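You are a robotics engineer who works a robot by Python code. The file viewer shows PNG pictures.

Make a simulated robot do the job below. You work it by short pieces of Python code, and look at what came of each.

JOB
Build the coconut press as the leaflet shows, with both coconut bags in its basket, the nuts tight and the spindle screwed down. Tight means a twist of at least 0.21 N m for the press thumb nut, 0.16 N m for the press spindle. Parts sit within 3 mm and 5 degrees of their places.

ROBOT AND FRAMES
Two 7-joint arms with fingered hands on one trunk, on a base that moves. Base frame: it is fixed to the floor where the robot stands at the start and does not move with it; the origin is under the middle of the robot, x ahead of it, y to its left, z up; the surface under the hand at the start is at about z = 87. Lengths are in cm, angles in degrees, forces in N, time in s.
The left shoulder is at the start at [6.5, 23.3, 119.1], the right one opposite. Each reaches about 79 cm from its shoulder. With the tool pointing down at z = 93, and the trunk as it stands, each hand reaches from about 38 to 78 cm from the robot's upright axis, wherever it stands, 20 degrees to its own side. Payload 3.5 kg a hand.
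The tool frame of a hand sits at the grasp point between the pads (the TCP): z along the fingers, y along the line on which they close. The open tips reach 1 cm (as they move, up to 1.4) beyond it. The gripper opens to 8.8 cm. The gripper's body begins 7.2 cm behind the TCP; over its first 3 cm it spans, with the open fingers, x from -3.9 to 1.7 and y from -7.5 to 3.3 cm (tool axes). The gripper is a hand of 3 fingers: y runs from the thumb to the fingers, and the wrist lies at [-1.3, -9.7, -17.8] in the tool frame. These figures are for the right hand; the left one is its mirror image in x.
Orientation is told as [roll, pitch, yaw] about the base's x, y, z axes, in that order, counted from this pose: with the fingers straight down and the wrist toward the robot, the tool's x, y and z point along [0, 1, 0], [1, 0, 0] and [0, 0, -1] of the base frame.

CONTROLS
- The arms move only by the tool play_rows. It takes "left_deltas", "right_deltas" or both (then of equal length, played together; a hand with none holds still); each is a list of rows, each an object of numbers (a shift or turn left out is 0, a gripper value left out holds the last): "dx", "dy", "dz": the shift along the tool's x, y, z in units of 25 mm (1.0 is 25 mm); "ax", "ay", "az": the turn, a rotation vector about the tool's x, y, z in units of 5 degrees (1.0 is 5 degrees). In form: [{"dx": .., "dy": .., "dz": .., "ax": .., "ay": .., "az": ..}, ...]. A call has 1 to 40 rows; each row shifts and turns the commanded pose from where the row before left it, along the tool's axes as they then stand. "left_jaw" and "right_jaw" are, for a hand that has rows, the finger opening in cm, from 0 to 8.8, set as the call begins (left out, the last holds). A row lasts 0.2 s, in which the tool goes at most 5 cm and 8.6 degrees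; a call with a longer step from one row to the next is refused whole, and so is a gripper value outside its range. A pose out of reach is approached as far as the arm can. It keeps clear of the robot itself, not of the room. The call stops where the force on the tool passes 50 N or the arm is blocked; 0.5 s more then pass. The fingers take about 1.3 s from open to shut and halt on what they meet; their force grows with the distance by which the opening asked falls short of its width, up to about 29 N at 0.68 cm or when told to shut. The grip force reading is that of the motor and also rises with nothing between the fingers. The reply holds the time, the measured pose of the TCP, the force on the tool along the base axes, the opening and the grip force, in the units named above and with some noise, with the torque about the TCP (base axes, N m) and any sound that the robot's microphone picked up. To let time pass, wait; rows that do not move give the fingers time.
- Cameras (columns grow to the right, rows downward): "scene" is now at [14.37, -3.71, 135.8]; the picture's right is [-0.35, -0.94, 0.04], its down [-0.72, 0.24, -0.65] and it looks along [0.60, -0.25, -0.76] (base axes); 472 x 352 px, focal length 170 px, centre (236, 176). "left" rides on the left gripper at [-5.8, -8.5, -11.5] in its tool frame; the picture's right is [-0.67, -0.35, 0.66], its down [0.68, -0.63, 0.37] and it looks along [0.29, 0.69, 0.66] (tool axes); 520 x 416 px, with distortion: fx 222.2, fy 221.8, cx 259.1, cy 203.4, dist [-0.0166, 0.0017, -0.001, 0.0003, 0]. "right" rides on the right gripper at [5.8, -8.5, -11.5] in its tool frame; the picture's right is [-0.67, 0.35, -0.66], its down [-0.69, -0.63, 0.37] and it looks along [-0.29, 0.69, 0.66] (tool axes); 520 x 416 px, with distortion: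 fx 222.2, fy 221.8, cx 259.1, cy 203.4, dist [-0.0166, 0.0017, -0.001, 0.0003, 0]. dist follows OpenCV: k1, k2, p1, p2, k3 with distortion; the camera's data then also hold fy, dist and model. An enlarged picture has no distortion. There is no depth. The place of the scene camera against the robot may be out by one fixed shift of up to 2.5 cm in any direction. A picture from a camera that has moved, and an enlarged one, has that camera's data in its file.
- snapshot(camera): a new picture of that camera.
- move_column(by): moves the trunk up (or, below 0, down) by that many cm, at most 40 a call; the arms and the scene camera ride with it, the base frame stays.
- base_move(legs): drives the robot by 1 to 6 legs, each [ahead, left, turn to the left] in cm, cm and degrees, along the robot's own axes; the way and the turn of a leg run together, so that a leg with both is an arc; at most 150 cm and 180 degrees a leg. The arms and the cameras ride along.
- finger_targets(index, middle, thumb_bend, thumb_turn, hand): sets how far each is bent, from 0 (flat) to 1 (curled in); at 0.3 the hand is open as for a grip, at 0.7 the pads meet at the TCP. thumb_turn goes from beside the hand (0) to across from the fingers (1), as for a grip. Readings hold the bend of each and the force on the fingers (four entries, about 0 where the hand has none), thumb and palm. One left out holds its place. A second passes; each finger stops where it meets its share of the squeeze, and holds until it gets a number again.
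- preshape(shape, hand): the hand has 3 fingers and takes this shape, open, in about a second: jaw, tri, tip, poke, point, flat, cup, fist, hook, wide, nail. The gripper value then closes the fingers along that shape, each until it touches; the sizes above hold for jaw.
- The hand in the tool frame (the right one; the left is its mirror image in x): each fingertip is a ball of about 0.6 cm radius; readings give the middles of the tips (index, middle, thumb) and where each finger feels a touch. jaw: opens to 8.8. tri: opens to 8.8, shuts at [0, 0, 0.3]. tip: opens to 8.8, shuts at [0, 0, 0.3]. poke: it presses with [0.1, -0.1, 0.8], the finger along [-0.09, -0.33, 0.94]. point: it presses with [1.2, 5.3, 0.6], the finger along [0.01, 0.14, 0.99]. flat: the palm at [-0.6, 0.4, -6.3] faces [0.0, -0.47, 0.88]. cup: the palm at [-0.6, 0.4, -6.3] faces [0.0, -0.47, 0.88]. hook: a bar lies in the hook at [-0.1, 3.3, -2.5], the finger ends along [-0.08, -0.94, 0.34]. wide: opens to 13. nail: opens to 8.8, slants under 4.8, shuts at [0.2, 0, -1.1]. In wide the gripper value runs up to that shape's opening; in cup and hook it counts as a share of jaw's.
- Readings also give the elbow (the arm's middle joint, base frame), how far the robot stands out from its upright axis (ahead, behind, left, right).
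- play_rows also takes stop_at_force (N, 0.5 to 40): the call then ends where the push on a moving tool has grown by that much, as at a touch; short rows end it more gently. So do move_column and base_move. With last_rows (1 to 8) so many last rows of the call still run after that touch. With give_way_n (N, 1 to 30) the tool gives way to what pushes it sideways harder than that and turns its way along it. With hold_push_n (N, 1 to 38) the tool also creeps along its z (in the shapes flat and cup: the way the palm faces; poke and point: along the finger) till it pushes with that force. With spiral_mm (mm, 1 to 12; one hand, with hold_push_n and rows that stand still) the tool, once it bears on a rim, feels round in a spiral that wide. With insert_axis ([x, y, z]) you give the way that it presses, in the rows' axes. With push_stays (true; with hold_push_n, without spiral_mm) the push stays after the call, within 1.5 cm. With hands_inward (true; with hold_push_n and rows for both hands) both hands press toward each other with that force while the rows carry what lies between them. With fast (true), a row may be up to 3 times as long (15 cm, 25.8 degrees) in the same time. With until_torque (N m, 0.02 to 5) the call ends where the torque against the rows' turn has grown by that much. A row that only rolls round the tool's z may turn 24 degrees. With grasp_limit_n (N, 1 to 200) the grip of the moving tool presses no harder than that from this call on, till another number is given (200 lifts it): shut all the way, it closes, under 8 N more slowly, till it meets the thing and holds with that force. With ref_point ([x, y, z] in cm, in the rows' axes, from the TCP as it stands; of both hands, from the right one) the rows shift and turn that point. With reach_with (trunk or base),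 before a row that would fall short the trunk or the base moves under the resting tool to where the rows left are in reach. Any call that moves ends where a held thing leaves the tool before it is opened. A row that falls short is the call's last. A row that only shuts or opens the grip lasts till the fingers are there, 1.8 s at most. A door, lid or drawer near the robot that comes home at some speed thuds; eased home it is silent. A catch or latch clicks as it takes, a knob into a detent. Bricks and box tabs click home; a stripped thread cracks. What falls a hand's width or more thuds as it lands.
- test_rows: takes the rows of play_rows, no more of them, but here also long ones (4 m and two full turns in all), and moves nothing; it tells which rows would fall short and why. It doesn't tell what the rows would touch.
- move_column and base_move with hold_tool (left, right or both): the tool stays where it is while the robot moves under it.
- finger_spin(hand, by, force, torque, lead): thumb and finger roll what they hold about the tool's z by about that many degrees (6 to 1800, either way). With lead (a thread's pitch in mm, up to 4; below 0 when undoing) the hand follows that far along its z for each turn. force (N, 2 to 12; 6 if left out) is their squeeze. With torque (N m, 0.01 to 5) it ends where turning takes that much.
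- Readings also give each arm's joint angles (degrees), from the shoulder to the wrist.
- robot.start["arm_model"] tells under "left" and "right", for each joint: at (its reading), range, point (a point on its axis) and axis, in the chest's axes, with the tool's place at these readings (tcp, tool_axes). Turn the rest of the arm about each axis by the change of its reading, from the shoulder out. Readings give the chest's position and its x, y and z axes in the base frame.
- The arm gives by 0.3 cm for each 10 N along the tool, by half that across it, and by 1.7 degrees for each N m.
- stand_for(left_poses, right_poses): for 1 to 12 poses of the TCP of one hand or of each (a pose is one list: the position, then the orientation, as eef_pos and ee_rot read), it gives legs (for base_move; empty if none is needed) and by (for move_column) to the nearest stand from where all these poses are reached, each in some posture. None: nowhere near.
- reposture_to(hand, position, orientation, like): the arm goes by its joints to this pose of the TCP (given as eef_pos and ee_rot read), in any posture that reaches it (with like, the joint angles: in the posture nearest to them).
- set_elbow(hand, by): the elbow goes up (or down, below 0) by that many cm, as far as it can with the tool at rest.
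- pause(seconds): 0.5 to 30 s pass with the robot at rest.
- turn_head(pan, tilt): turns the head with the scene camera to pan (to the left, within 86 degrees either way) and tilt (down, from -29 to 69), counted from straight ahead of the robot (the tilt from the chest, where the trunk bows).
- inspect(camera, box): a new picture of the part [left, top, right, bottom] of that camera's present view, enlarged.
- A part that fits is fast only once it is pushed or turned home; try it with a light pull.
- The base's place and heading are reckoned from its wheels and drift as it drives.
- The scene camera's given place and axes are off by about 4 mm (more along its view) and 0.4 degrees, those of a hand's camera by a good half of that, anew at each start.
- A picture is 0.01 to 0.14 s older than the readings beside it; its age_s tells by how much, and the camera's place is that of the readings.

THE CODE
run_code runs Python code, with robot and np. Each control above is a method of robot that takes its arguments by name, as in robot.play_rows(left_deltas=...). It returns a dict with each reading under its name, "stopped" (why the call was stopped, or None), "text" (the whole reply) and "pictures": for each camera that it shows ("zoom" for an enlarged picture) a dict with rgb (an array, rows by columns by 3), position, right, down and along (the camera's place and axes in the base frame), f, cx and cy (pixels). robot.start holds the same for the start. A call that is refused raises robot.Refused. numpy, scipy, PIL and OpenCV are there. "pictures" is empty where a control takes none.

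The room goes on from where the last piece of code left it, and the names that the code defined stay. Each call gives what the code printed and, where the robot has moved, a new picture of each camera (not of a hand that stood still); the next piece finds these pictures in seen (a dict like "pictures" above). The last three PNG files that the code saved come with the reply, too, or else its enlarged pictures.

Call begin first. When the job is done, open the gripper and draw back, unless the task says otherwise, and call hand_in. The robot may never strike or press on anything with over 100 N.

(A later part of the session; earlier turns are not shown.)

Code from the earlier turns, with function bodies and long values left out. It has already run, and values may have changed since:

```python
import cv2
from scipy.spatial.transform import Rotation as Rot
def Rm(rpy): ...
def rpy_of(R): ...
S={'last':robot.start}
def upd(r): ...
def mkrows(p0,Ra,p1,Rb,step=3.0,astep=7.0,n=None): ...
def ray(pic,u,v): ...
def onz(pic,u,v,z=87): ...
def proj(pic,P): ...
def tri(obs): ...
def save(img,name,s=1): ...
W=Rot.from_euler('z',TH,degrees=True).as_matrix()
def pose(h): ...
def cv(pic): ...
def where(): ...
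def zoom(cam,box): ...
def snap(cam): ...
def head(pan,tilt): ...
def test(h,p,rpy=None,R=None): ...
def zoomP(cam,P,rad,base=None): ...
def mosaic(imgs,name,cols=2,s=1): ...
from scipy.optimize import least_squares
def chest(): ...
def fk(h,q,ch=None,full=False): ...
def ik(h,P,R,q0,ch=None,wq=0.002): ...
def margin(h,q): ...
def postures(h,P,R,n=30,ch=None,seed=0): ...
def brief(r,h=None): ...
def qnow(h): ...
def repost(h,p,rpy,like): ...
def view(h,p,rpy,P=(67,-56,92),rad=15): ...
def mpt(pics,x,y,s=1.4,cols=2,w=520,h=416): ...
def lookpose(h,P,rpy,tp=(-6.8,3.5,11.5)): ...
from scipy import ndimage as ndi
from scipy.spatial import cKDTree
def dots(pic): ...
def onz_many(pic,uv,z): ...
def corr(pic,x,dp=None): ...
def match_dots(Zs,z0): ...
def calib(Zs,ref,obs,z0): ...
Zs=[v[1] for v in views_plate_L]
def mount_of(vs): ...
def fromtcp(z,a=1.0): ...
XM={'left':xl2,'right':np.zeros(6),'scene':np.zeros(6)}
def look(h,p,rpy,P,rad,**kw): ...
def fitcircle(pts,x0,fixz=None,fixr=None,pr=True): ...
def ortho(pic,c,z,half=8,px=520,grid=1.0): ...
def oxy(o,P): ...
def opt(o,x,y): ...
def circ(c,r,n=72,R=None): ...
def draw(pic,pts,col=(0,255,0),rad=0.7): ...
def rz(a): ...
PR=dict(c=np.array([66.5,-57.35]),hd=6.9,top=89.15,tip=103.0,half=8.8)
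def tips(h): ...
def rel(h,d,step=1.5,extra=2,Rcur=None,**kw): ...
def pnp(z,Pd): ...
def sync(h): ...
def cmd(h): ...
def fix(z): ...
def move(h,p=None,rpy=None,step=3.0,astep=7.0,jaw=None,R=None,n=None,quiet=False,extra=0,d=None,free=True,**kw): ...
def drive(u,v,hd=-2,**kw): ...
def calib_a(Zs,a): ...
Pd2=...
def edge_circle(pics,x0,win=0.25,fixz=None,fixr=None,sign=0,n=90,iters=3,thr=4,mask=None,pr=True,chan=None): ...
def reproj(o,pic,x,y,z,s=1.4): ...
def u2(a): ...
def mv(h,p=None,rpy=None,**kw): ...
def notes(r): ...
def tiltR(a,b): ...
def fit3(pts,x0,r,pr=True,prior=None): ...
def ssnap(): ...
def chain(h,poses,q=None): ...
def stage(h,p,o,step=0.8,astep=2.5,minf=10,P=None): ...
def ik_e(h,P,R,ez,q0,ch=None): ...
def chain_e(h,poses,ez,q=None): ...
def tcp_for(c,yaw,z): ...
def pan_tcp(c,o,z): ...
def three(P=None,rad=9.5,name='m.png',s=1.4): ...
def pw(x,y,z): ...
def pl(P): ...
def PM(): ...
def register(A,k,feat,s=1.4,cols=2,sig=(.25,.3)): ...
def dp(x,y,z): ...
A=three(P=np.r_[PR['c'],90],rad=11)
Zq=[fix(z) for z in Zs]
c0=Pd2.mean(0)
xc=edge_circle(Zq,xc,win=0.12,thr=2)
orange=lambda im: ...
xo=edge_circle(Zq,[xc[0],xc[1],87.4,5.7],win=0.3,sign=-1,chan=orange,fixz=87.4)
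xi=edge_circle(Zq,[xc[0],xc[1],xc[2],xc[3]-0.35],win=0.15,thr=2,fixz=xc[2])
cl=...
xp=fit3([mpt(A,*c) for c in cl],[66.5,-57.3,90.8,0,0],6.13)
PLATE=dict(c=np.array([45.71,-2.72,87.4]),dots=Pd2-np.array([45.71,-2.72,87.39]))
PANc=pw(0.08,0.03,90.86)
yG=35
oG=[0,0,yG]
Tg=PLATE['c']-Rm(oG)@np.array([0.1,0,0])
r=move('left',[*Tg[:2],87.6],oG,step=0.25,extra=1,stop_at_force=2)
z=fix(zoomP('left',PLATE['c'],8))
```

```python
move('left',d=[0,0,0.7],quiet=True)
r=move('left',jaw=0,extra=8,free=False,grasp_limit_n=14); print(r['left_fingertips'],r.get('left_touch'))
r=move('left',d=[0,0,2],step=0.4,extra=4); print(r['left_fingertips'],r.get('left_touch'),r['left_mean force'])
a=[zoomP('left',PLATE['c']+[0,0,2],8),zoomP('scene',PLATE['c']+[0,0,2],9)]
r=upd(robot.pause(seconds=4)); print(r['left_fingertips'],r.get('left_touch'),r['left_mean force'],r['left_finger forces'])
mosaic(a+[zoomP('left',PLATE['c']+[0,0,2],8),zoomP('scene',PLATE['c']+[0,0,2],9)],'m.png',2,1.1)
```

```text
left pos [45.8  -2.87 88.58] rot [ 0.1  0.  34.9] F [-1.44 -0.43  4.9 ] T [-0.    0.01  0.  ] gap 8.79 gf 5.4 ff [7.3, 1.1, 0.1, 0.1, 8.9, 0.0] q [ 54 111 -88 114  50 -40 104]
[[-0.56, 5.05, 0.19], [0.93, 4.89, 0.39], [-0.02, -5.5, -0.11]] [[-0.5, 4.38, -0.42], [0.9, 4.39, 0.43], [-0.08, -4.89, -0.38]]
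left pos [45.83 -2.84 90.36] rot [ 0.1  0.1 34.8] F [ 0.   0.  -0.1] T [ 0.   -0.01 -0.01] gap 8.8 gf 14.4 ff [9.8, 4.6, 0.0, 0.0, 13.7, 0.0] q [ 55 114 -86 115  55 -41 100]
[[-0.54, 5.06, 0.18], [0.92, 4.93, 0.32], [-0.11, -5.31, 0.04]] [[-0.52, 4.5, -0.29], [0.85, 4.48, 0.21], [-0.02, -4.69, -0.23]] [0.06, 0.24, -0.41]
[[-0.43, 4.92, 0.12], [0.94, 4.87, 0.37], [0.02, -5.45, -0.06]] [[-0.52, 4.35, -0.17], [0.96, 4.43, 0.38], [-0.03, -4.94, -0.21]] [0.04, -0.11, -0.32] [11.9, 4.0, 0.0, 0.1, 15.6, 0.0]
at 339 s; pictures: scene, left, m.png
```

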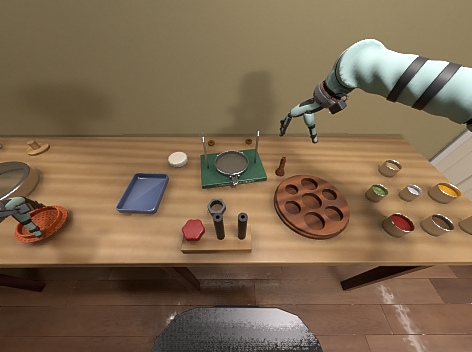

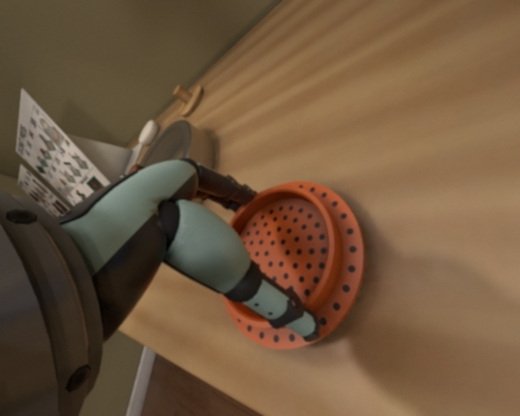

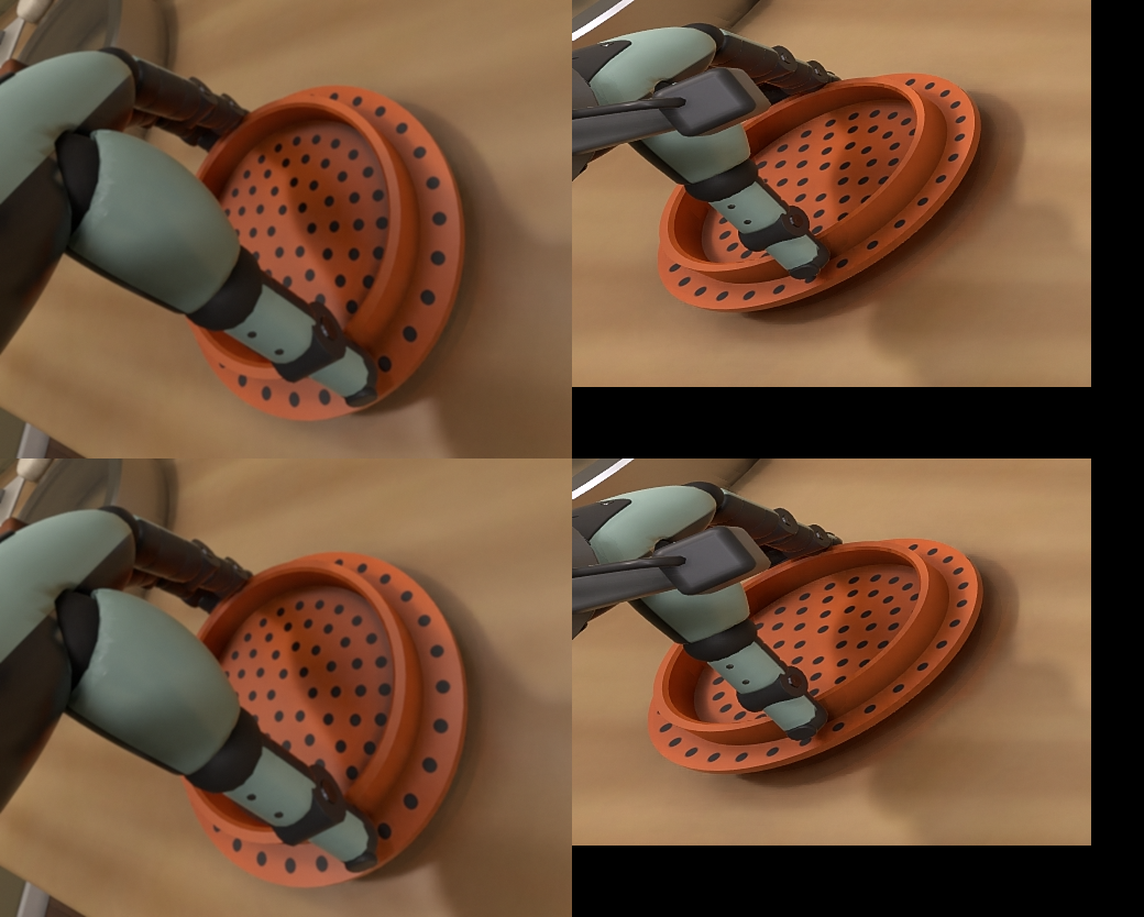

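```python
def dots2(pic):
    im=cv2.GaussianBlur(pic['rgb'].astype(np.float32),(0,0),0.8); Rr=im[...,0]
    bg=cv2.morphologyEx(Rr,cv2.MORPH_CLOSE,cv2.getStructuringElement(cv2.MORPH_ELLIPSE,(21,21)))
    ch=(im[...,0]-im[...,1])/(im[...,0]+6)
    m=(Rr<0.68*bg)&(ch<0.3); lab,n=ndi.label(m); out=[]
    for i,sl in enumerate(ndi.find_objects(lab)):
        k=lab==i+1; a=k.sum()
        if a<14 or a>420: continue
        ring=ndi.binary_dilation(k,iterations=4)&~ndi.binary_dilation(k,iterations=3)
        if (ch[ring]>0.33).mean()<0.97: continue
        yy,xx=np.nonzero(k); out.append((xx.mean(),yy.mean()))
    return np.array(out)
def plate_pose(z,c,R,search=True):
    """centre and axes of the plate from its dots, starting at c,R"""
    d=dots2(z); M=PLATE['dots']; T=cKDTree(d)
    def mod(x): return c+x[:3]+M@(Rot.from_rotvec(np.radians(x[3:])).as_matrix()@R).T
    def solve(x):
        for gate in (14,8,4):
            dd,ii=cKDTree(proj(z,mod(x))).query(d); s=dd<gate
            if s.sum()<8: return 1e9,x,0
            x=least_squares(lambda x:np.r_[(proj(z,mod(x)[ii[s]])-d[s]).ravel(),x[:3]*0.3,x[3:]*0.05],x,loss='soft_l1').x
        dd=cKDTree(proj(z,mod(x))).query(d)[0]; return np.minimum(dd,4).mean(),x,s.sum()
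    rs=np.random.RandomState(0); best=solve(np.zeros(6))
    for i in range(25 if search else 0):
        if best[0]<0.7: break
        t=solve(np.r_[rs.randn(3)*0.25,rs.randn(3)*3])
        if t[0]<best[0]: best=t
    x=best[1]; return c+x[:3],Rot.from_rotvec(np.radians(x[3:])).as_matrix()@R,round(best[0],2),best[2]
Pg=np.array([45.8,-2.87,88.55]); Rg=Rm(oG)
PT=dict(c=Rg.T@(PLATE['c']-Pg),R=Rg.T)
def track_plate():
    P,R=pose('left'); c=P+R@PT['c']; z=zoomP('left',c,7); z=corr(fromtcp(z,1.0),XM['left'])
    c,Rp,e,n=plate_pose(z,c,R@PT['R']); PT['c']=R.T@(c-P); PT['R']=R.T@Rp
    print('in tool',PT['c'],'tilt(world)',np.degrees(np.arcsin(Rp[:2,2])),'fit',e,n); return z
track_plate()
r=move('left',jaw=0,extra=3,grasp_limit_n=8)
for i in range(3):
    z=track_plate(); r=upd(robot.pause(seconds=3)); print(r['left_finger forces'],r.get('left_touch'))
z=track_plate(); P,R=pose('left')
save(draw(z,P+R@PT['c']+PLATE['dots']@(R@PT['R']).T)['rgb'],'m.png',1.2)
```

```text
in tool [ 0.28 -0.19  1.24] tilt(world) [ 2.09 -2.99] fit 0.21 49
left pos [45.83 -2.84 90.36] rot [ 0.1  0.1 34.8] F [-0.42 -0.58 -0.3 ] T [-0.01 -0.01  0.  ] gap 8.73 gf 8.5 ff [7.8, 2.7, 0.0, 0.0, 10.4, 0.1] q [ 55 114 -86 115  55 -41 100]
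in tool [ 0.23 -0.21  1.21] tilt(world) [ 1.82 -1.98] fit 0.26 47
[6.2, 2.8, 0.0, 0.0, 9.0, 0.0] [[-0.53, 4.39, -0.17], [0.96, 4.43, 0.38], [0.14, -4.95, -0.3]]
in tool [ 0.24 -0.18  1.2 ] tilt(world) [ 1.09 -1.04] fit 0.26 46
[6.1, 3.3, 0.0, 0.1, 9.1, 0.1] [[-0.54, 4.34, -0.2], [0.93, 4.37, 0.35], [0.03, -4.91, -0.23]]
in tool [ 0.21 -0.15  1.22] tilt(world) [ 1.12 -2.01] fit 0.2 47
[5.9, 3.3, 0.0, 0.1, 9.1, 0.0] [[-0.64, 4.54, -0.14], [0.97, 4.46, 0.41], [0.08, -4.89, -0.32]]
in tool [ 0.25 -0.12  1.22] tilt(world) [ 1.08 -1.69] fit 0.28 47
at 349 s; pictures: scene, m.png
```

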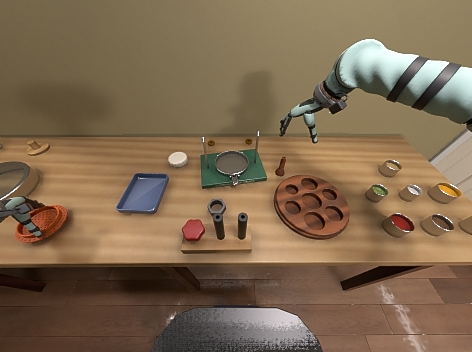

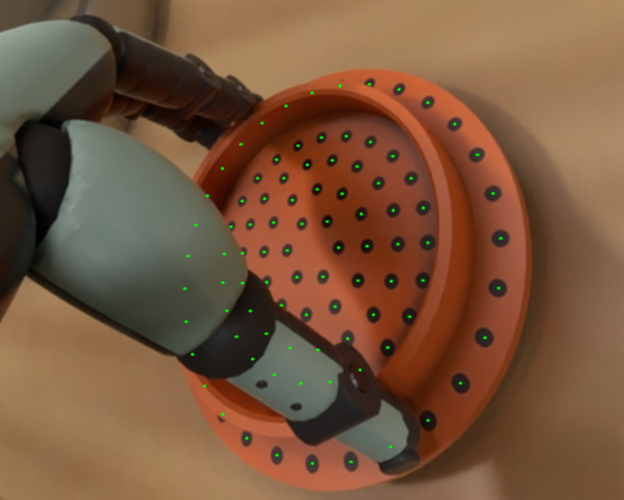

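```python
def elb(h='left'): print('elbow',W@np.array(S['last'][h+'_elbow']),np.round(qnow(h)))
for p,y in [([47,-5,94.5],30),([52,-22,95],15),([56,-40,95.5],5)]:
    r=mv('left',p,[0,0,y],step=1.5,astep=3); print(r['left_finger forces']); elb()
track_plate()
r=upd(robot.set_elbow(hand='left',by=6)); elb()
for p,y in [([57,-52,95.5],0),([60,-57,95.5],0),([66.6,-57.5,95],0)]:
    r=mv('left',p,[0,0,y],step=1.2,astep=3,extra=1); print(r['left_finger forces']); elb()
track_plate()
A=three(P=np.r_[PR['c'],92],rad=9.5,s=1.2)
```

```text
[6.9, 2.8, 0.1, 0.0, 9.7, 0.1]
elbow [ 13.67  -5.5  127.74] [ 58. 117. -82. 118.  66. -43.  89.]
[6.5, 3.0, 0.1, 0.0, 9.5, 0.0]
elbow [ 22.33  -5.24 123.08] [ 64.  98. -72. 128.  68. -68. 101.]
[4.6, 3.4, 0.0, 0.0, 8.1, 0.0]
elbow [ 35.94 -13.03 118.34] [ 79.  67. -76. 123.  76. -91. 115.]
in tool [ 0.33 -0.1   1.32] tilt(world) [ 0.33 -3.42] fit 0.18 48
elbow [ 36.25 -14.88 124.9 ] [ 97.  68. -99. 123.  72. -78. 119.]
[5.0, 3.9, 0.1, 0.0, 8.7, 0.0]
elbow [ 41.89 -24.36 124.01] [100.  48. -96. 112.  78. -83. 124.]
[4.7, 3.8, 0.0, 0.0, 8.4, 0.0]
elbow [ 43.28 -29.33 123.05] [101.  37. -94.  98.  81. -83. 120.]
[4.7, 3.3, 0.0, 0.0, 7.5, 0.1]
elbow [ 43.7  -31.8  120.68] [ 98.  32. -91.  80.  81. -76. 104.]
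in tool [ 0.26 -0.12  1.37] tilt(world) [-0.55 -2.02] fit 0.22 46
at 365 s; pictures: scene, left, m.png
```

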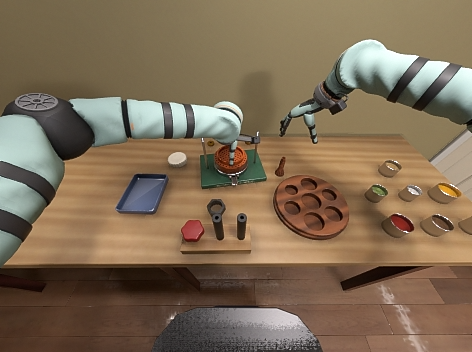

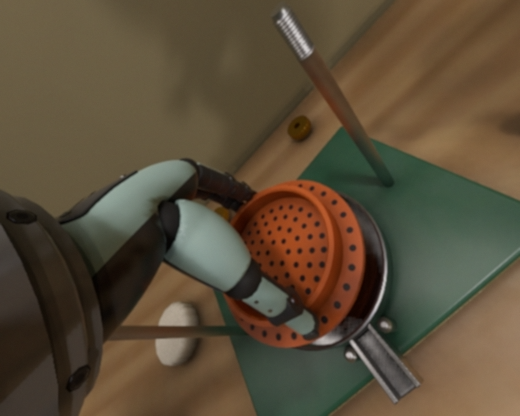

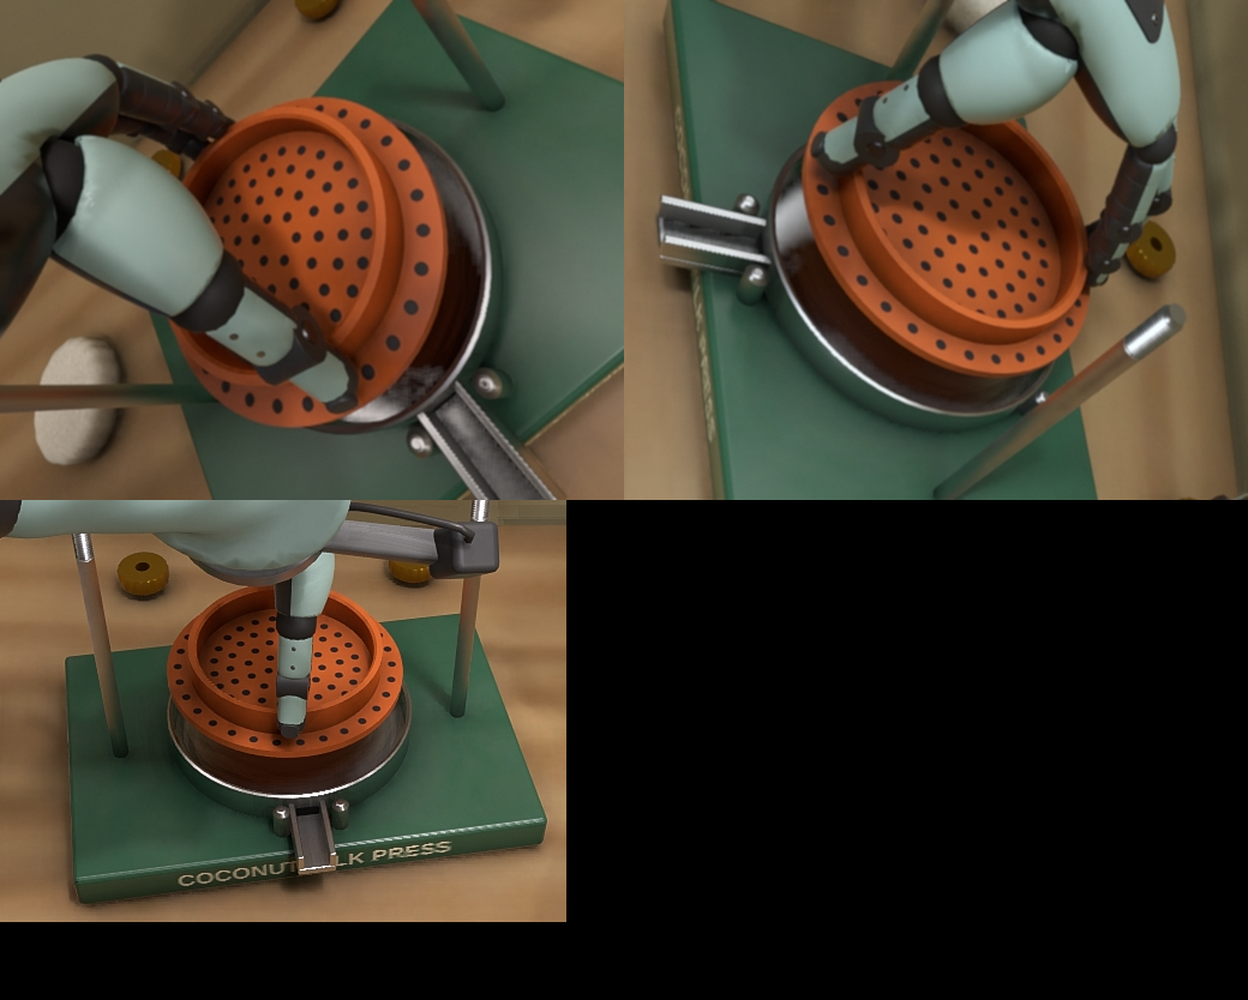

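```python
P,R=pose('left'); off=R@PT['c']
mv('left',[PANc[0]-off[0],PANc[1]-off[1],93.0],[0,0,0],step=0.7,extra=2)
track_plate(); P,R=pose('left'); c0=P+R@PT['c']; print('plate',pl(c0))
A=[fix(zoomP(c,np.r_[PR['c'],91],7.5)) for c in('left','right','scene')]
O=[]
for z in A:
    c,Rp,e,n=plate_pose(z,c0,R@PT['R']); print(pl(c),e,n)
    o=ortho(z,c,c[2]-0.65,7.43); O.append(draw(draw(o,circ(c,6.13)),circ(c,5.87),(255,255,0)))
mosaic(O,'m.png',3,1)
```

```text
in tool [ 0.26 -0.12  1.37] tilt(world) [-0.56 -1.99] fit 0.21 48
plate [ 0.1  -0.   91.57]
[ 0.11  0.01 91.57] 0.21 40
[ 0.48 -0.   91.43] 0.2 62
Traceback (most recent call last):
  File "code72", line 8, in <module>
    c,Rp,e,n=plate_pose(z,c0,R@PT['R']); print(pl(c),e,n)
             ~~~~~~~~~~^^^^^^^^^^^^^^^^
  File "code70", line 16, in plate_pose
    d=dots2(z); M=PLATE['dots']; T=cKDTree(d)
                                   ~~~~~~~^^^
ValueError: data must be of shape (n, m), where there are n points of dimension m
at 366 s; pictures: scene, left, 592_zoom.png, 594_zoom.png, 596_zoom.png
```

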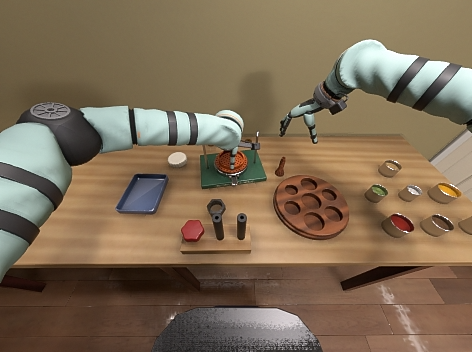

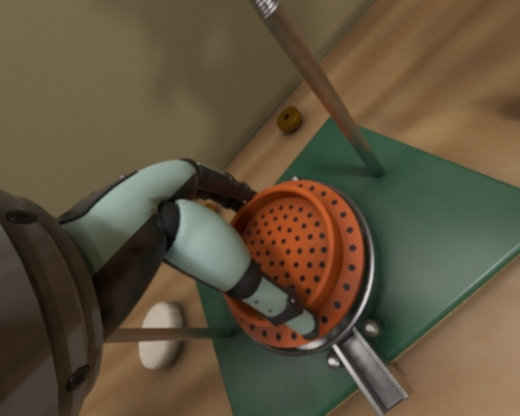

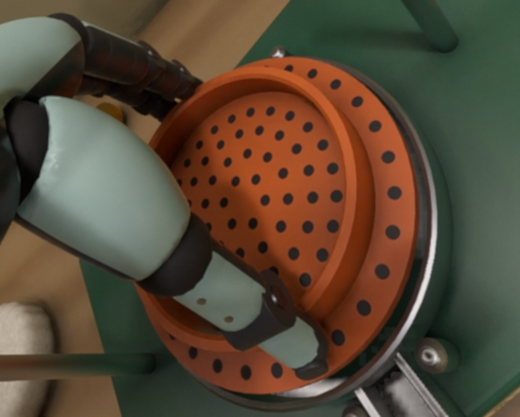

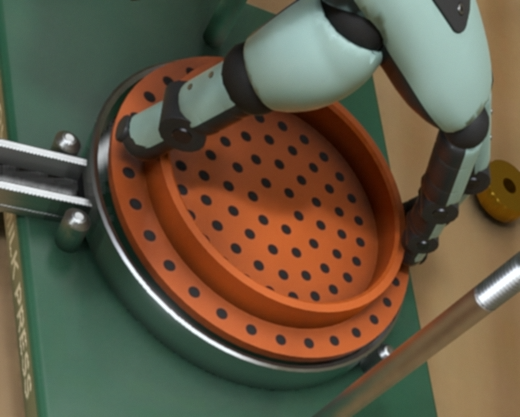

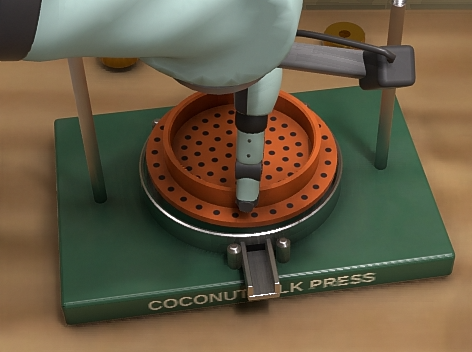

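```python
r=move('left',d=[0,0,-1.8],step=0.12,extra=2,stop_at_force=2,free=False); print(r.get('left_touch'))
track_plate(); P,R=pose('left'); c0=P+R@PT['c']; print('plate',pl(c0))
A=three(P=np.r_[PR['c'],91],rad=7.5,s=1.1)
```

```text
left pos [ 66.75 -57.6   91.47] rot [0.1 0.3 0.2] F [-0.5  -0.08  0.6 ] T [-0.    0.04  0.03] gap 8.87 gf 7.4 ff [4.6, 3.4, 0.1, 0.0, 8.0, 0.0] q [ 95  30 -93  77  77 -72 105]
STOPPED stopped in row 16 (left hand): the force on the tool changed by as much as was asked; the commanded pose now l
[[-0.53, 4.46, -0.2], [0.86, 4.56, 0.36], [0.15, -4.88, -0.08]]
in tool [ 0.22 -0.13  1.36] tilt(world) [-0.24 -0.13] fit 0.24 44
plate [ 0.11 -0.04 90.11]
at 370 s; pictures: scene, left, m.png
```

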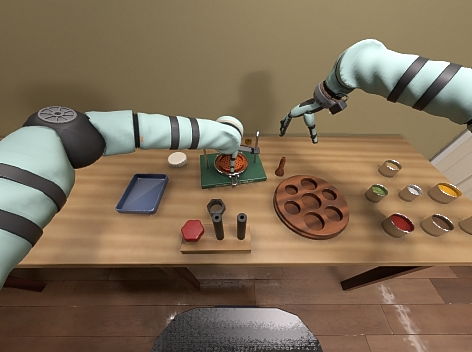

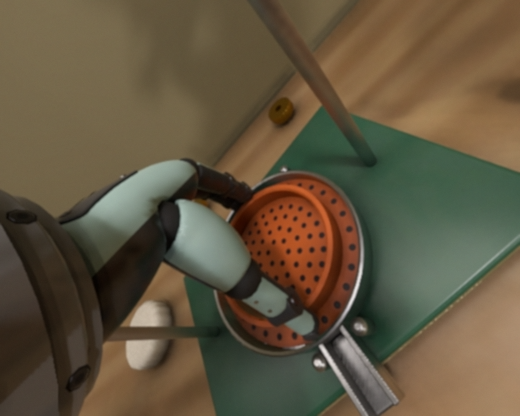

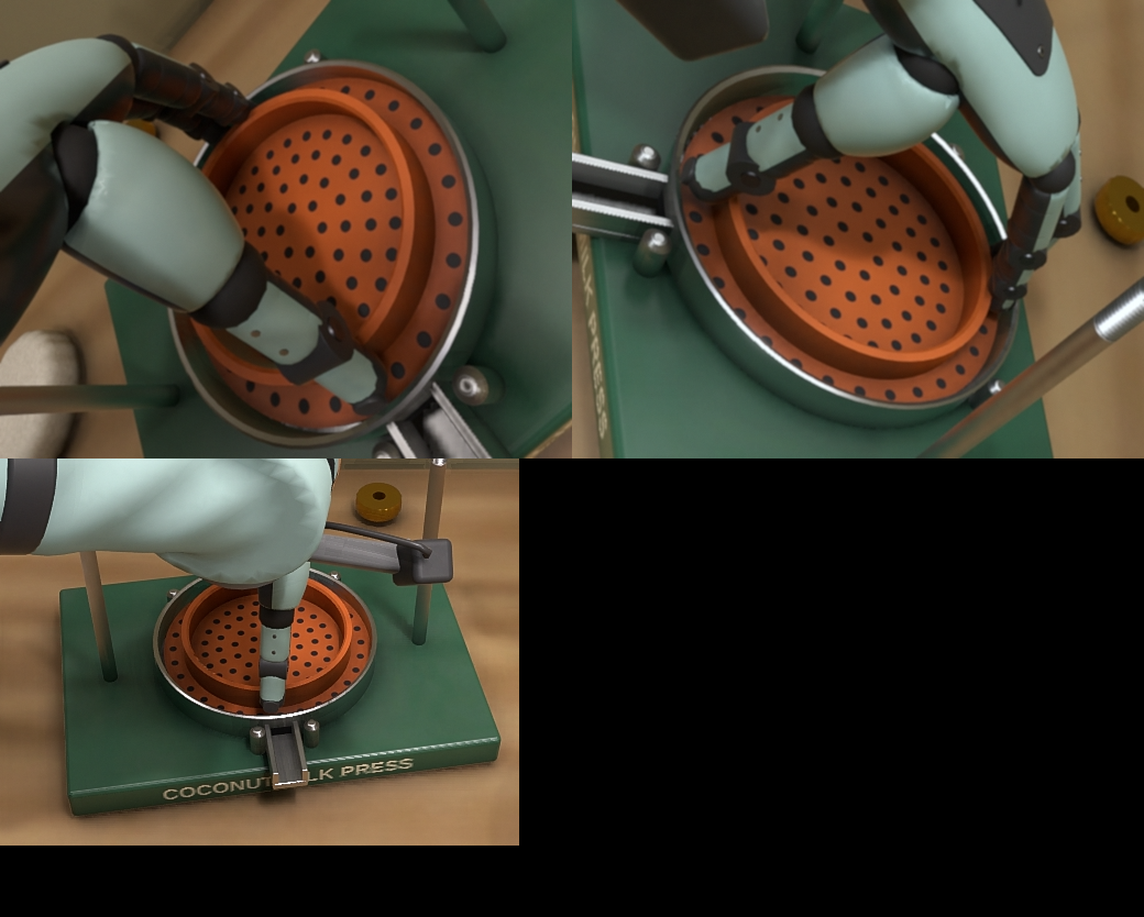

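```python
move('left',d=[0,0,0.35],step=0.2,quiet=True,free=False)
r=move('left',jaw=10.3,extra=6,free=False); print(r.get('left_touch'))
mv('left',d=[0,0,4],step=1)
r=upd(robot.preshape(shape='jaw',hand='left'))
mv('left',[64,-55,108],[0,0,0],step=2)
mv('left',[61,-50,109],[0,10,-15],extra=2)
Rpl=R@PT['R']
A=three(P=np.r_[PR['c'],90],rad=8.5,s=1.2)
for z in A[:2]:
    c,Rp,e,n=plate_pose(z,pw(0.1,0,90.0),Rpl); print(pl(c),np.degrees(np.arcsin(Rp[:2,2])),e,n)
```

```text
left pos [ 66.85 -57.52  91.7 ] rot [0.1 0.2 0.2] F [1.12 0.42 0.4 ] T [-0.02 -0.02 -0.01] gap 10.01 gf 0.0 ff [0.0, 0.1, 0.0, 0.0, 0.1, 0.1] q [ 95  30 -93  78  78 -73 105]
None
[-0.01  0.01 89.96] [-0.23  0.01] 0.15 78
[ 0.29  0.03 89.89] [ 0.31 -0.41] 0.17 37
at 381 s; pictures: scene, left, m.png
```

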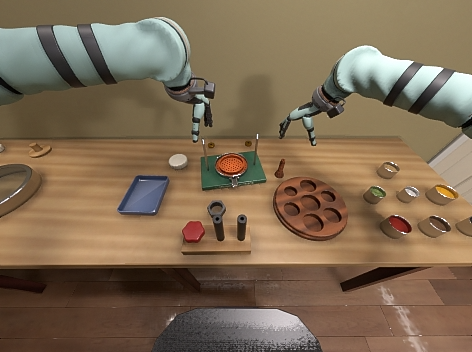

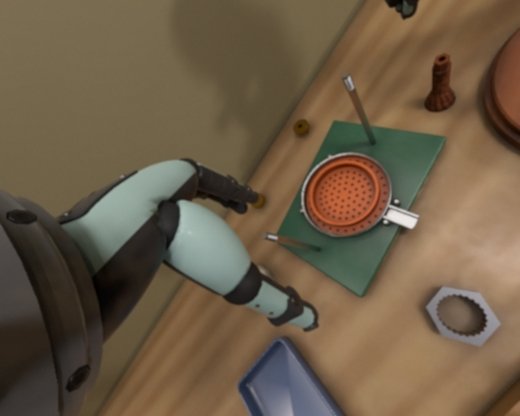

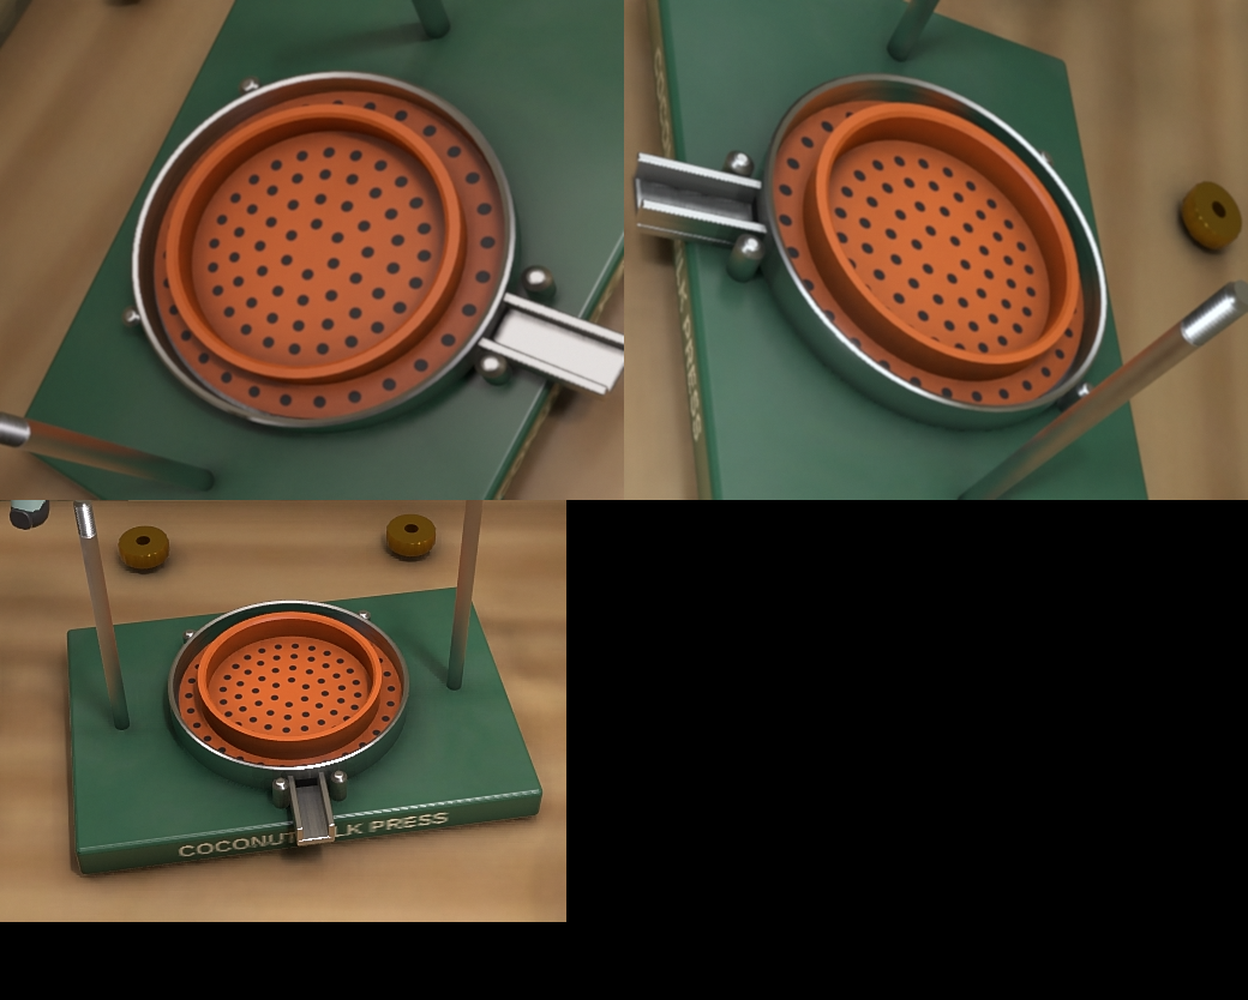

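```python
Ppl=pw(0.05,0,89.95)
viewsL=[]
def view2(h,p,o):
    mv(h,p,o,extra=2)
    return [zoomP(h,Ppl,6.5),zoomP(h,PM()['tipL'],2.5),zoomP(h,PM()['tipR'],2.5)]
for p,o in [([61,-50,109],[0,10,-15]),([62,-54,108],[0,20,10]),([66,-47,108],[0,20,-45]),([58,-52,110],[0,5,0])]: viewsL.append(view2('left',p,o))
mv('left',[52,-28,112],[0,0,10])
mv('right',[61,-72,110],[0,10,35])
PL=[(lookpose('right',Ppl,o,tp),o) for o,tp in [([0,0,0],(-6.8,5,19)),([0,15,35],(-7,0,19)),([0,20,65],(-6,-1,19)),([-15,10,30],(-3,2,19)),([15,15,10],(-10,2,19)),([0,22,-25],(-5,-3,19)),([0,-5,-20],(-6,8,19)),([0,25,10],(-6,-3,18))]]
chain('right',PL)
```

```text
[ 61.55 -64.14 108.95] [0, 0, 0] [110.  48. -86.  97.  97. -84. 100.] 0.01 47 elb [ 38. -91. 129.] wr [ 52. -65. 127.]
[ 74.59 -60.26 108.3 ] [0, 15, 35] [106.  10. -62.  12. 111. -85.  11.] 2.22 10 elb [ 41. -73. 123.] wr [ 68. -65. 127.]
[ 75.13 -53.14 107.46] [0, 20, 65] [107.   4. -66.  11. 119. -82. -16.] 5.88 9 elb [ 40. -70. 123.] wr [ 67. -60. 126.]
[ 66.71 -54.92 109.14] [-15, 10, 30] [112.  21. -84.  56. 109. -85.  48.] 0.01 44 elb [ 41. -77. 127.] wr [ 59. -55. 128.]
[ 71.2  -71.33 105.69] [15, 15, 10] [ 97.  40. -75.  49. 124. -81.  47.] 0.0 40 elb [ 41. -89. 122.] wr [ 67. -78. 124.]
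[ 73.41 -66.06 106.44] [0, 22, -25] [107.  12. -83.  11. 122. -98.  74.] 1.33 9 elb [ 41. -73. 123.] wr [ 69. -67. 126.]
[ 55.45 -59.69 108.18] [0, -5, -20] [ 122.   37.  -96.  105.  105. -100.  143.] 0.01 29 elb [ 38. -84. 134.] wr [ 44. -57. 125.]
[ 77.76 -61.46 105.  ] [0, 25, 10] [105.  10. -81.  11. 119. -81.  35.] 5.51 9 elb [ 41. -73. 122.] wr [ 69. -65. 124.]
at 402 s; pictures: scene, right, left, 644_zoom.png, 646_zoom.png, 648_zoom.png
```

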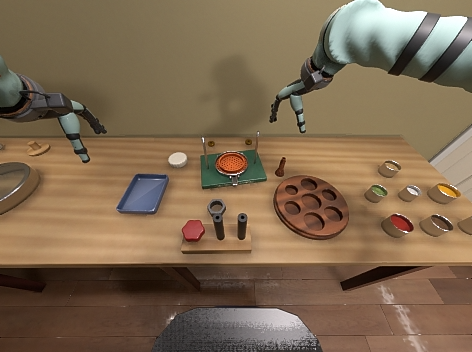

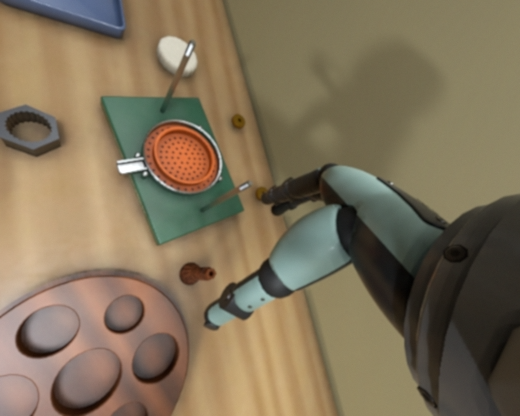

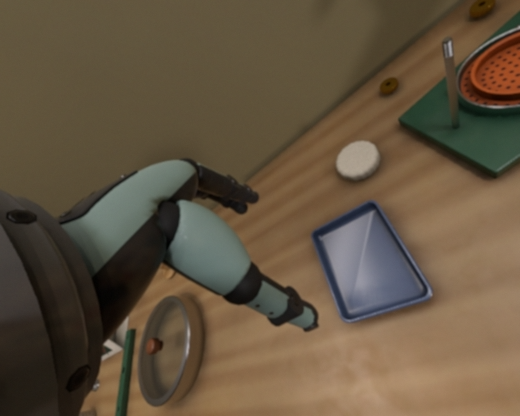

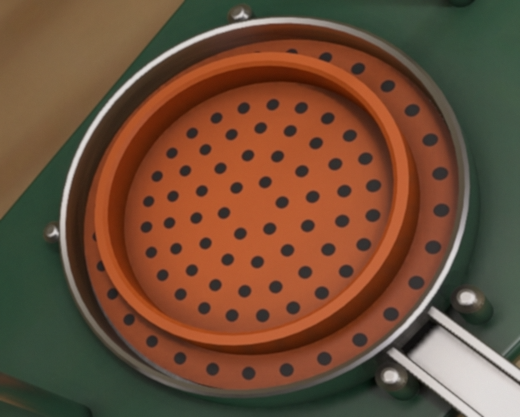

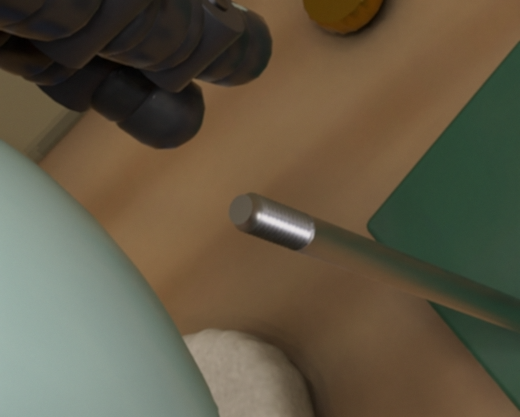

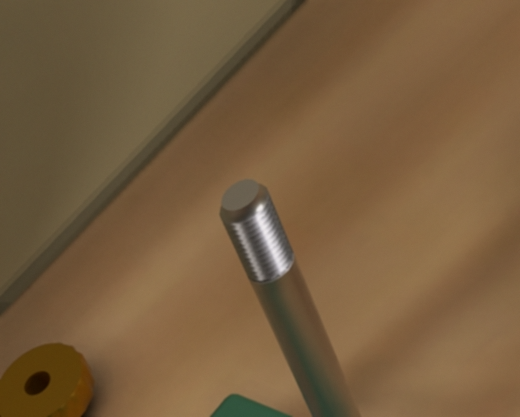

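```python
PL=[([61.5,-64,109],[0,0,0]),([66,-64,109],[0,15,35]),([65,-64,109],[0,15,70]),([65,-58,109],[-15,10,30]),([66,-71,108],[15,15,10]),([62,-62,109],[0,22,-25]),([55.5,-59.7,108.5],[0,-5,-20]),([62,-62,109],[0,22,10])]
viewsR=[view2('right',p,o) for p,o in PL]
mv('right',[56,-80,112],[0,0,20])
def plate_match(vs,c,R):
    out=[]
    for v in vs:
        z=fix(v[0]); cc,RR,e,n=plate_pose(z,c,R); d=dots2(z); dd,ii=cKDTree(proj(z,cc+PLATE['dots']@RR.T)).query(d); s=dd<3
        print(v[0]['cam'],pl(cc),e,n); out.append((ii[s],d[s]))
    return out
mL=plate_match(viewsL,Ppl,Rpl); mR=plate_match(viewsR,Ppl,Rpl)
def joint(vs,ms):
    n=len(vs)
    def f(x):
        P=Ppl+x[12:15]+PLATE['dots']@(rz(x[15])@Rpl0).T; res=[]
        for k,(v,(ii,d)) in enumerate(zip(vs,ms)):
            z=v[0]; xm=x[:6] if z['cam']=='left' else x[6:12]
            res.append(((proj(corr(fromtcp(z,0.7),xm,x[16+6*k:22+6*k]),P[ii])-d)/0.4).ravel())
        return np.concatenate(res+[(x[:6]-XM['left'])/np.array([.1,.06,.15,.12,.09,.13]),x[6:12]/0.3,(x[16:].reshape(n,6)/np.array([.05,.05,.05,.06,.06,.06])).ravel()])
    s=least_squares(f,np.zeros(16+6*n),loss='soft_l1'); sd=np.sqrt(np.diag(np.linalg.inv(s.jac.T@s.jac)))
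    print('L',s.x[:6],'\nR',s.x[6:12],sd[6:12],'\nplate',pl(Ppl+s.x[12:15]),s.x[15],sd[12:16]); print(s.x[16:].reshape(n,6)); return s.x
Rpl0=rz(np.degrees(np.arctan2(Rpl[1,0],Rpl[0,0])))
xs=joint(viewsL+viewsR,mL+mR)
VT=[]
for k,v in enumerate(viewsL+viewsR):
    xm=xs[:6] if v[0]['cam']=='left' else xs[6:12]
    VT.append([corr(fromtcp(z,0.7),xm,xs[16+6*k:22+6*k]) for z in v])
mosaic([draw(v[1],[PM()['tipL']],(255,0,0),1.5) for v in VT]+[draw(v[2],[PM()['tipR']],(255,0,0),1.5) for v in VT],'m.png',6,0.5)
```

```text
left [ 0.04 -0.04 89.95] 0.19 80
left [ 0.03  0.01 90.09] 0.28 85
left [-0.09  0.1  89.99] 0.24 82
left [ 0.12  0.   90.05] 0.19 80
right [ 0.21 -0.16 89.94] 0.2 74
right [ 0.22 -0.04 89.87] 0.3 84
right [ 0.24  0.17 89.8 ] 0.23 80
right [ 0.29  0.01 89.97] 0.21 70
right [ 0.1  0.  89.9] 0.25 80
right [ 0.1  -0.24 89.78] 0.24 60
right [ 0.16 -0.12 89.94] 0.23 73
right [ 0.08 -0.11 89.95] 0.39 73
L [ 0.    0.04  0.02 -0.03  0.03  0.  ] 
R [-0.14 -0.24 -0.34 -0.25  0.13 -0.17] [0.07 0.06 0.09 0.08 0.06 0.09] 
plate [ 0.03  0.08 90.11] -0.042535209629060336 [0.05 0.04 0.1  0.11]
[[-0.03  0.03  0.06  0.   -0.    0.02]
 [ 0.01  0.   -0.08 -0.    0.01 -0.06]
 [ 0.04 -0.05  0.02 -0.02 -0.01  0.04]
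 [-0.04 -0.   -0.02 -0.01  0.05 -0.01]
 [-0.01  0.03 -0.    0.01 -0.    0.03]
 [-0.    0.04  0.02  0.03 -0.02 -0.1 ]
 [-0.01 -0.03  0.07 -0.01 -0.04 -0.  ]
 [-0.   -0.04 -0.02 -0.05  0.01  0.02]
 [ 0.06 -0.01 -0.03 -0.03 -0.06  0.05]
 [-0.03  0.05  0.03  0.09  0.07 -0.02]
 [-0.01 -0.05  0.01 -0.   -0.01  0.  ]
 [ 0.07  0.02 -0.08  0.02 -0.   -0.03]]
at 438 s; pictures: scene, right, m.png
```

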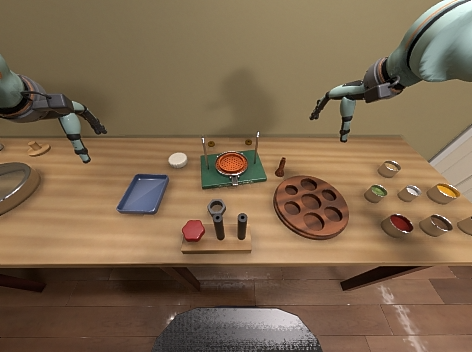

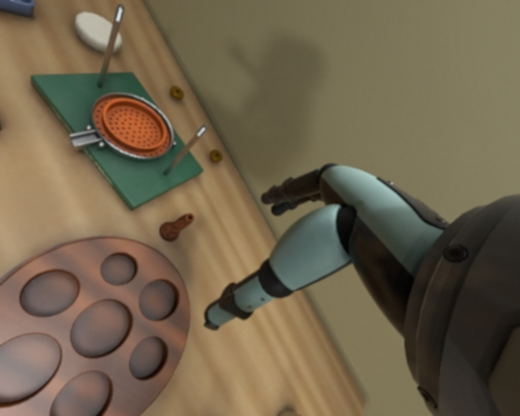

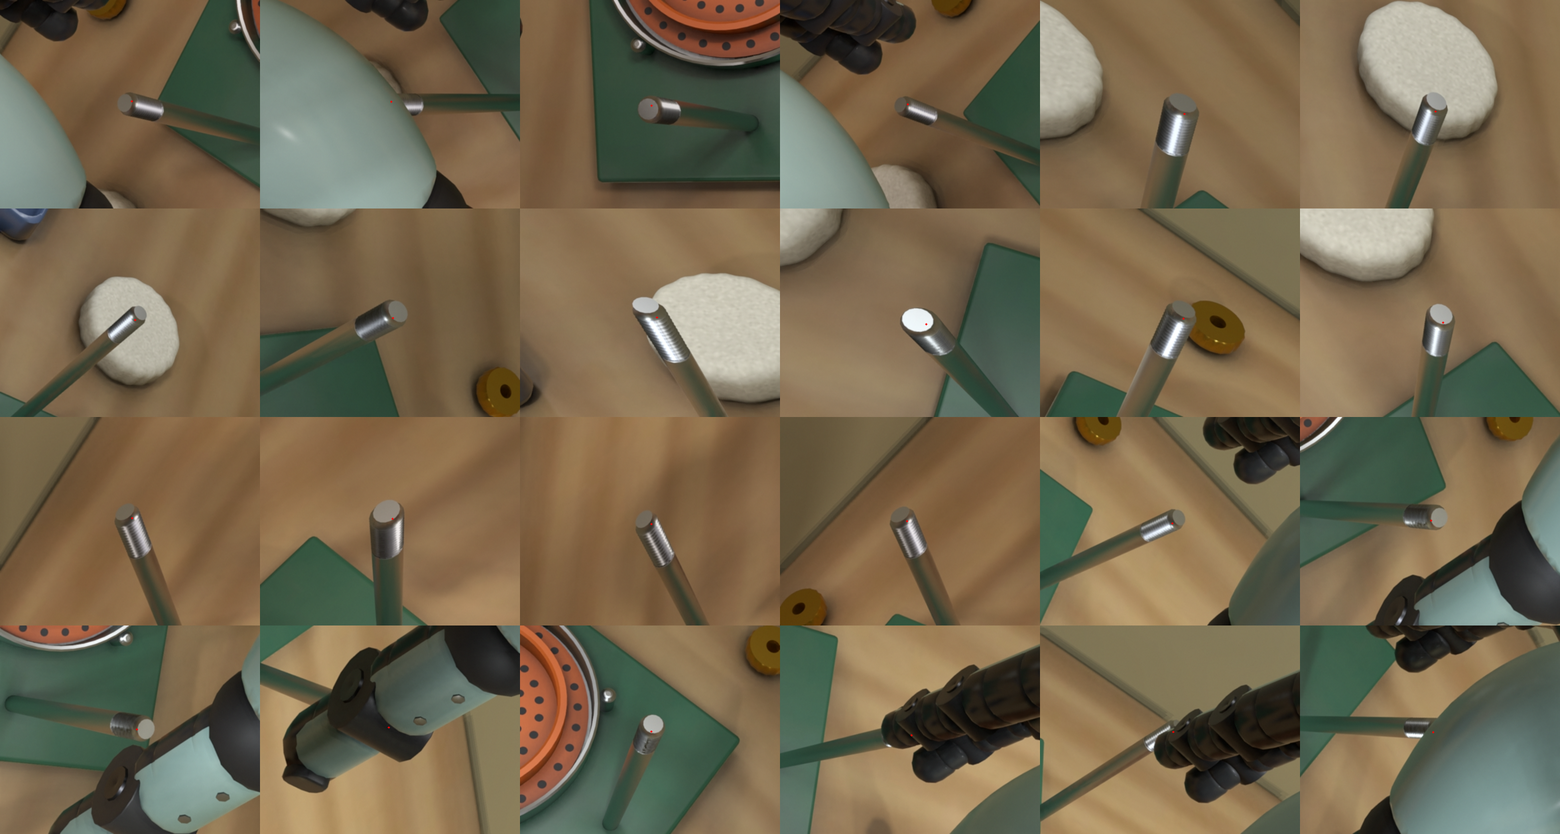

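```python
XM['left']=xs[:6].copy(); XM['right']=xs[6:12].copy()
AL=[v[1] for v in VT]+[v[2] for v in VT]
tL,e=tri([mpt(AL,*c,s=0.5,cols=6) for c in [(125,103),(648,108),(902,105),(1181,102),(1436,100),(139,313),(397,310),(646,304),(917,320),(1181,309),(1441,314)]]); print(tL,e)
tR,e=tri([mpt(AL,*c,s=0.5,cols=6) for c in [(126,513),(387,511),(644,518),(902,514),(1177,518),(1439,517),(146,728),(653,723)]]); print(tR,e)
d=tL-tR; print((tL+tR)/2,np.degrees(np.arctan2(d[1],d[0]))-90,np.linalg.norm(d)/2)
Pplate_w=Ppl+xs[12:15]; Rplate_w=rz(xs[15])@Rpl0
PR.update(c=((tL+tR)/2)[:2],hd=np.degrees(np.arctan2(d[1],d[0]))-90,half=np.linalg.norm(d)/2,tip=(tL[2]+tR[2])/2)
PLL=dict(c=pl(Pplate_w),R=rz(-PR['hd'])@Rplate_w); print(PR,PLL['c'])
def PM():
    h=PR['half']; t=PR['tip']; z=PR['top']
    return dict(footL=pw(0,h,z),footR=pw(0,-h,z),tipL=pw(0,h,t),tipR=pw(0,-h,t),pBL=pw(4.72,4.74,z+1.35),pBR=pw(4.72,-4.74,z+1.35),pFL=pw(-6.62,1.43,z+1.35),pFR=pw(-6.62,-1.43,z+1.35),
      cBL=pw(7.85,11.3,z),cBR=pw(7.85,-11.3,z),cFL=pw(-7.85,11.3,z),cFR=pw(-7.85,-11.3,z),nutR=pw(14.55,-9.5,88.6))
PR['top']=89.3
mv('right',[58,-72,112],[0,8,15],extra=2)
zb=fix(zoomP('right',pw(0,0,91),17)); zs=fix(zoomP('scene',pw(0,0,94),15))
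mosaic([draw(z,list(PM().values()),(255,0,0),1.0) for z in (zb,zs)],'m.png',2,1.5)
```

```text
[ 65.4  -48.53 103.33] [0.01, 0.02, 0.06, 0.02, 0.05, 0.02, 0.02, 0.04, 0.03, 0.03, 0.03]
[ 67.67 -66.02 103.28] [0.05, 0.03, 0.03, 0.04, 0.05, 0.05, 0.07, 0.03]
[ 66.54 -57.28 103.3 ] 7.38612794874625 8.822173876632739
{'c': array([ 66.54, -57.28]), 'hd': np.float64(7.38612794874625), 'top': 89.15, 'tip': np.float64(103.30248954981215), 'half': np.float64(8.822173876632739)} [-0.01  0.01 90.11]
at 442 s; pictures: scene, right, m.png
```

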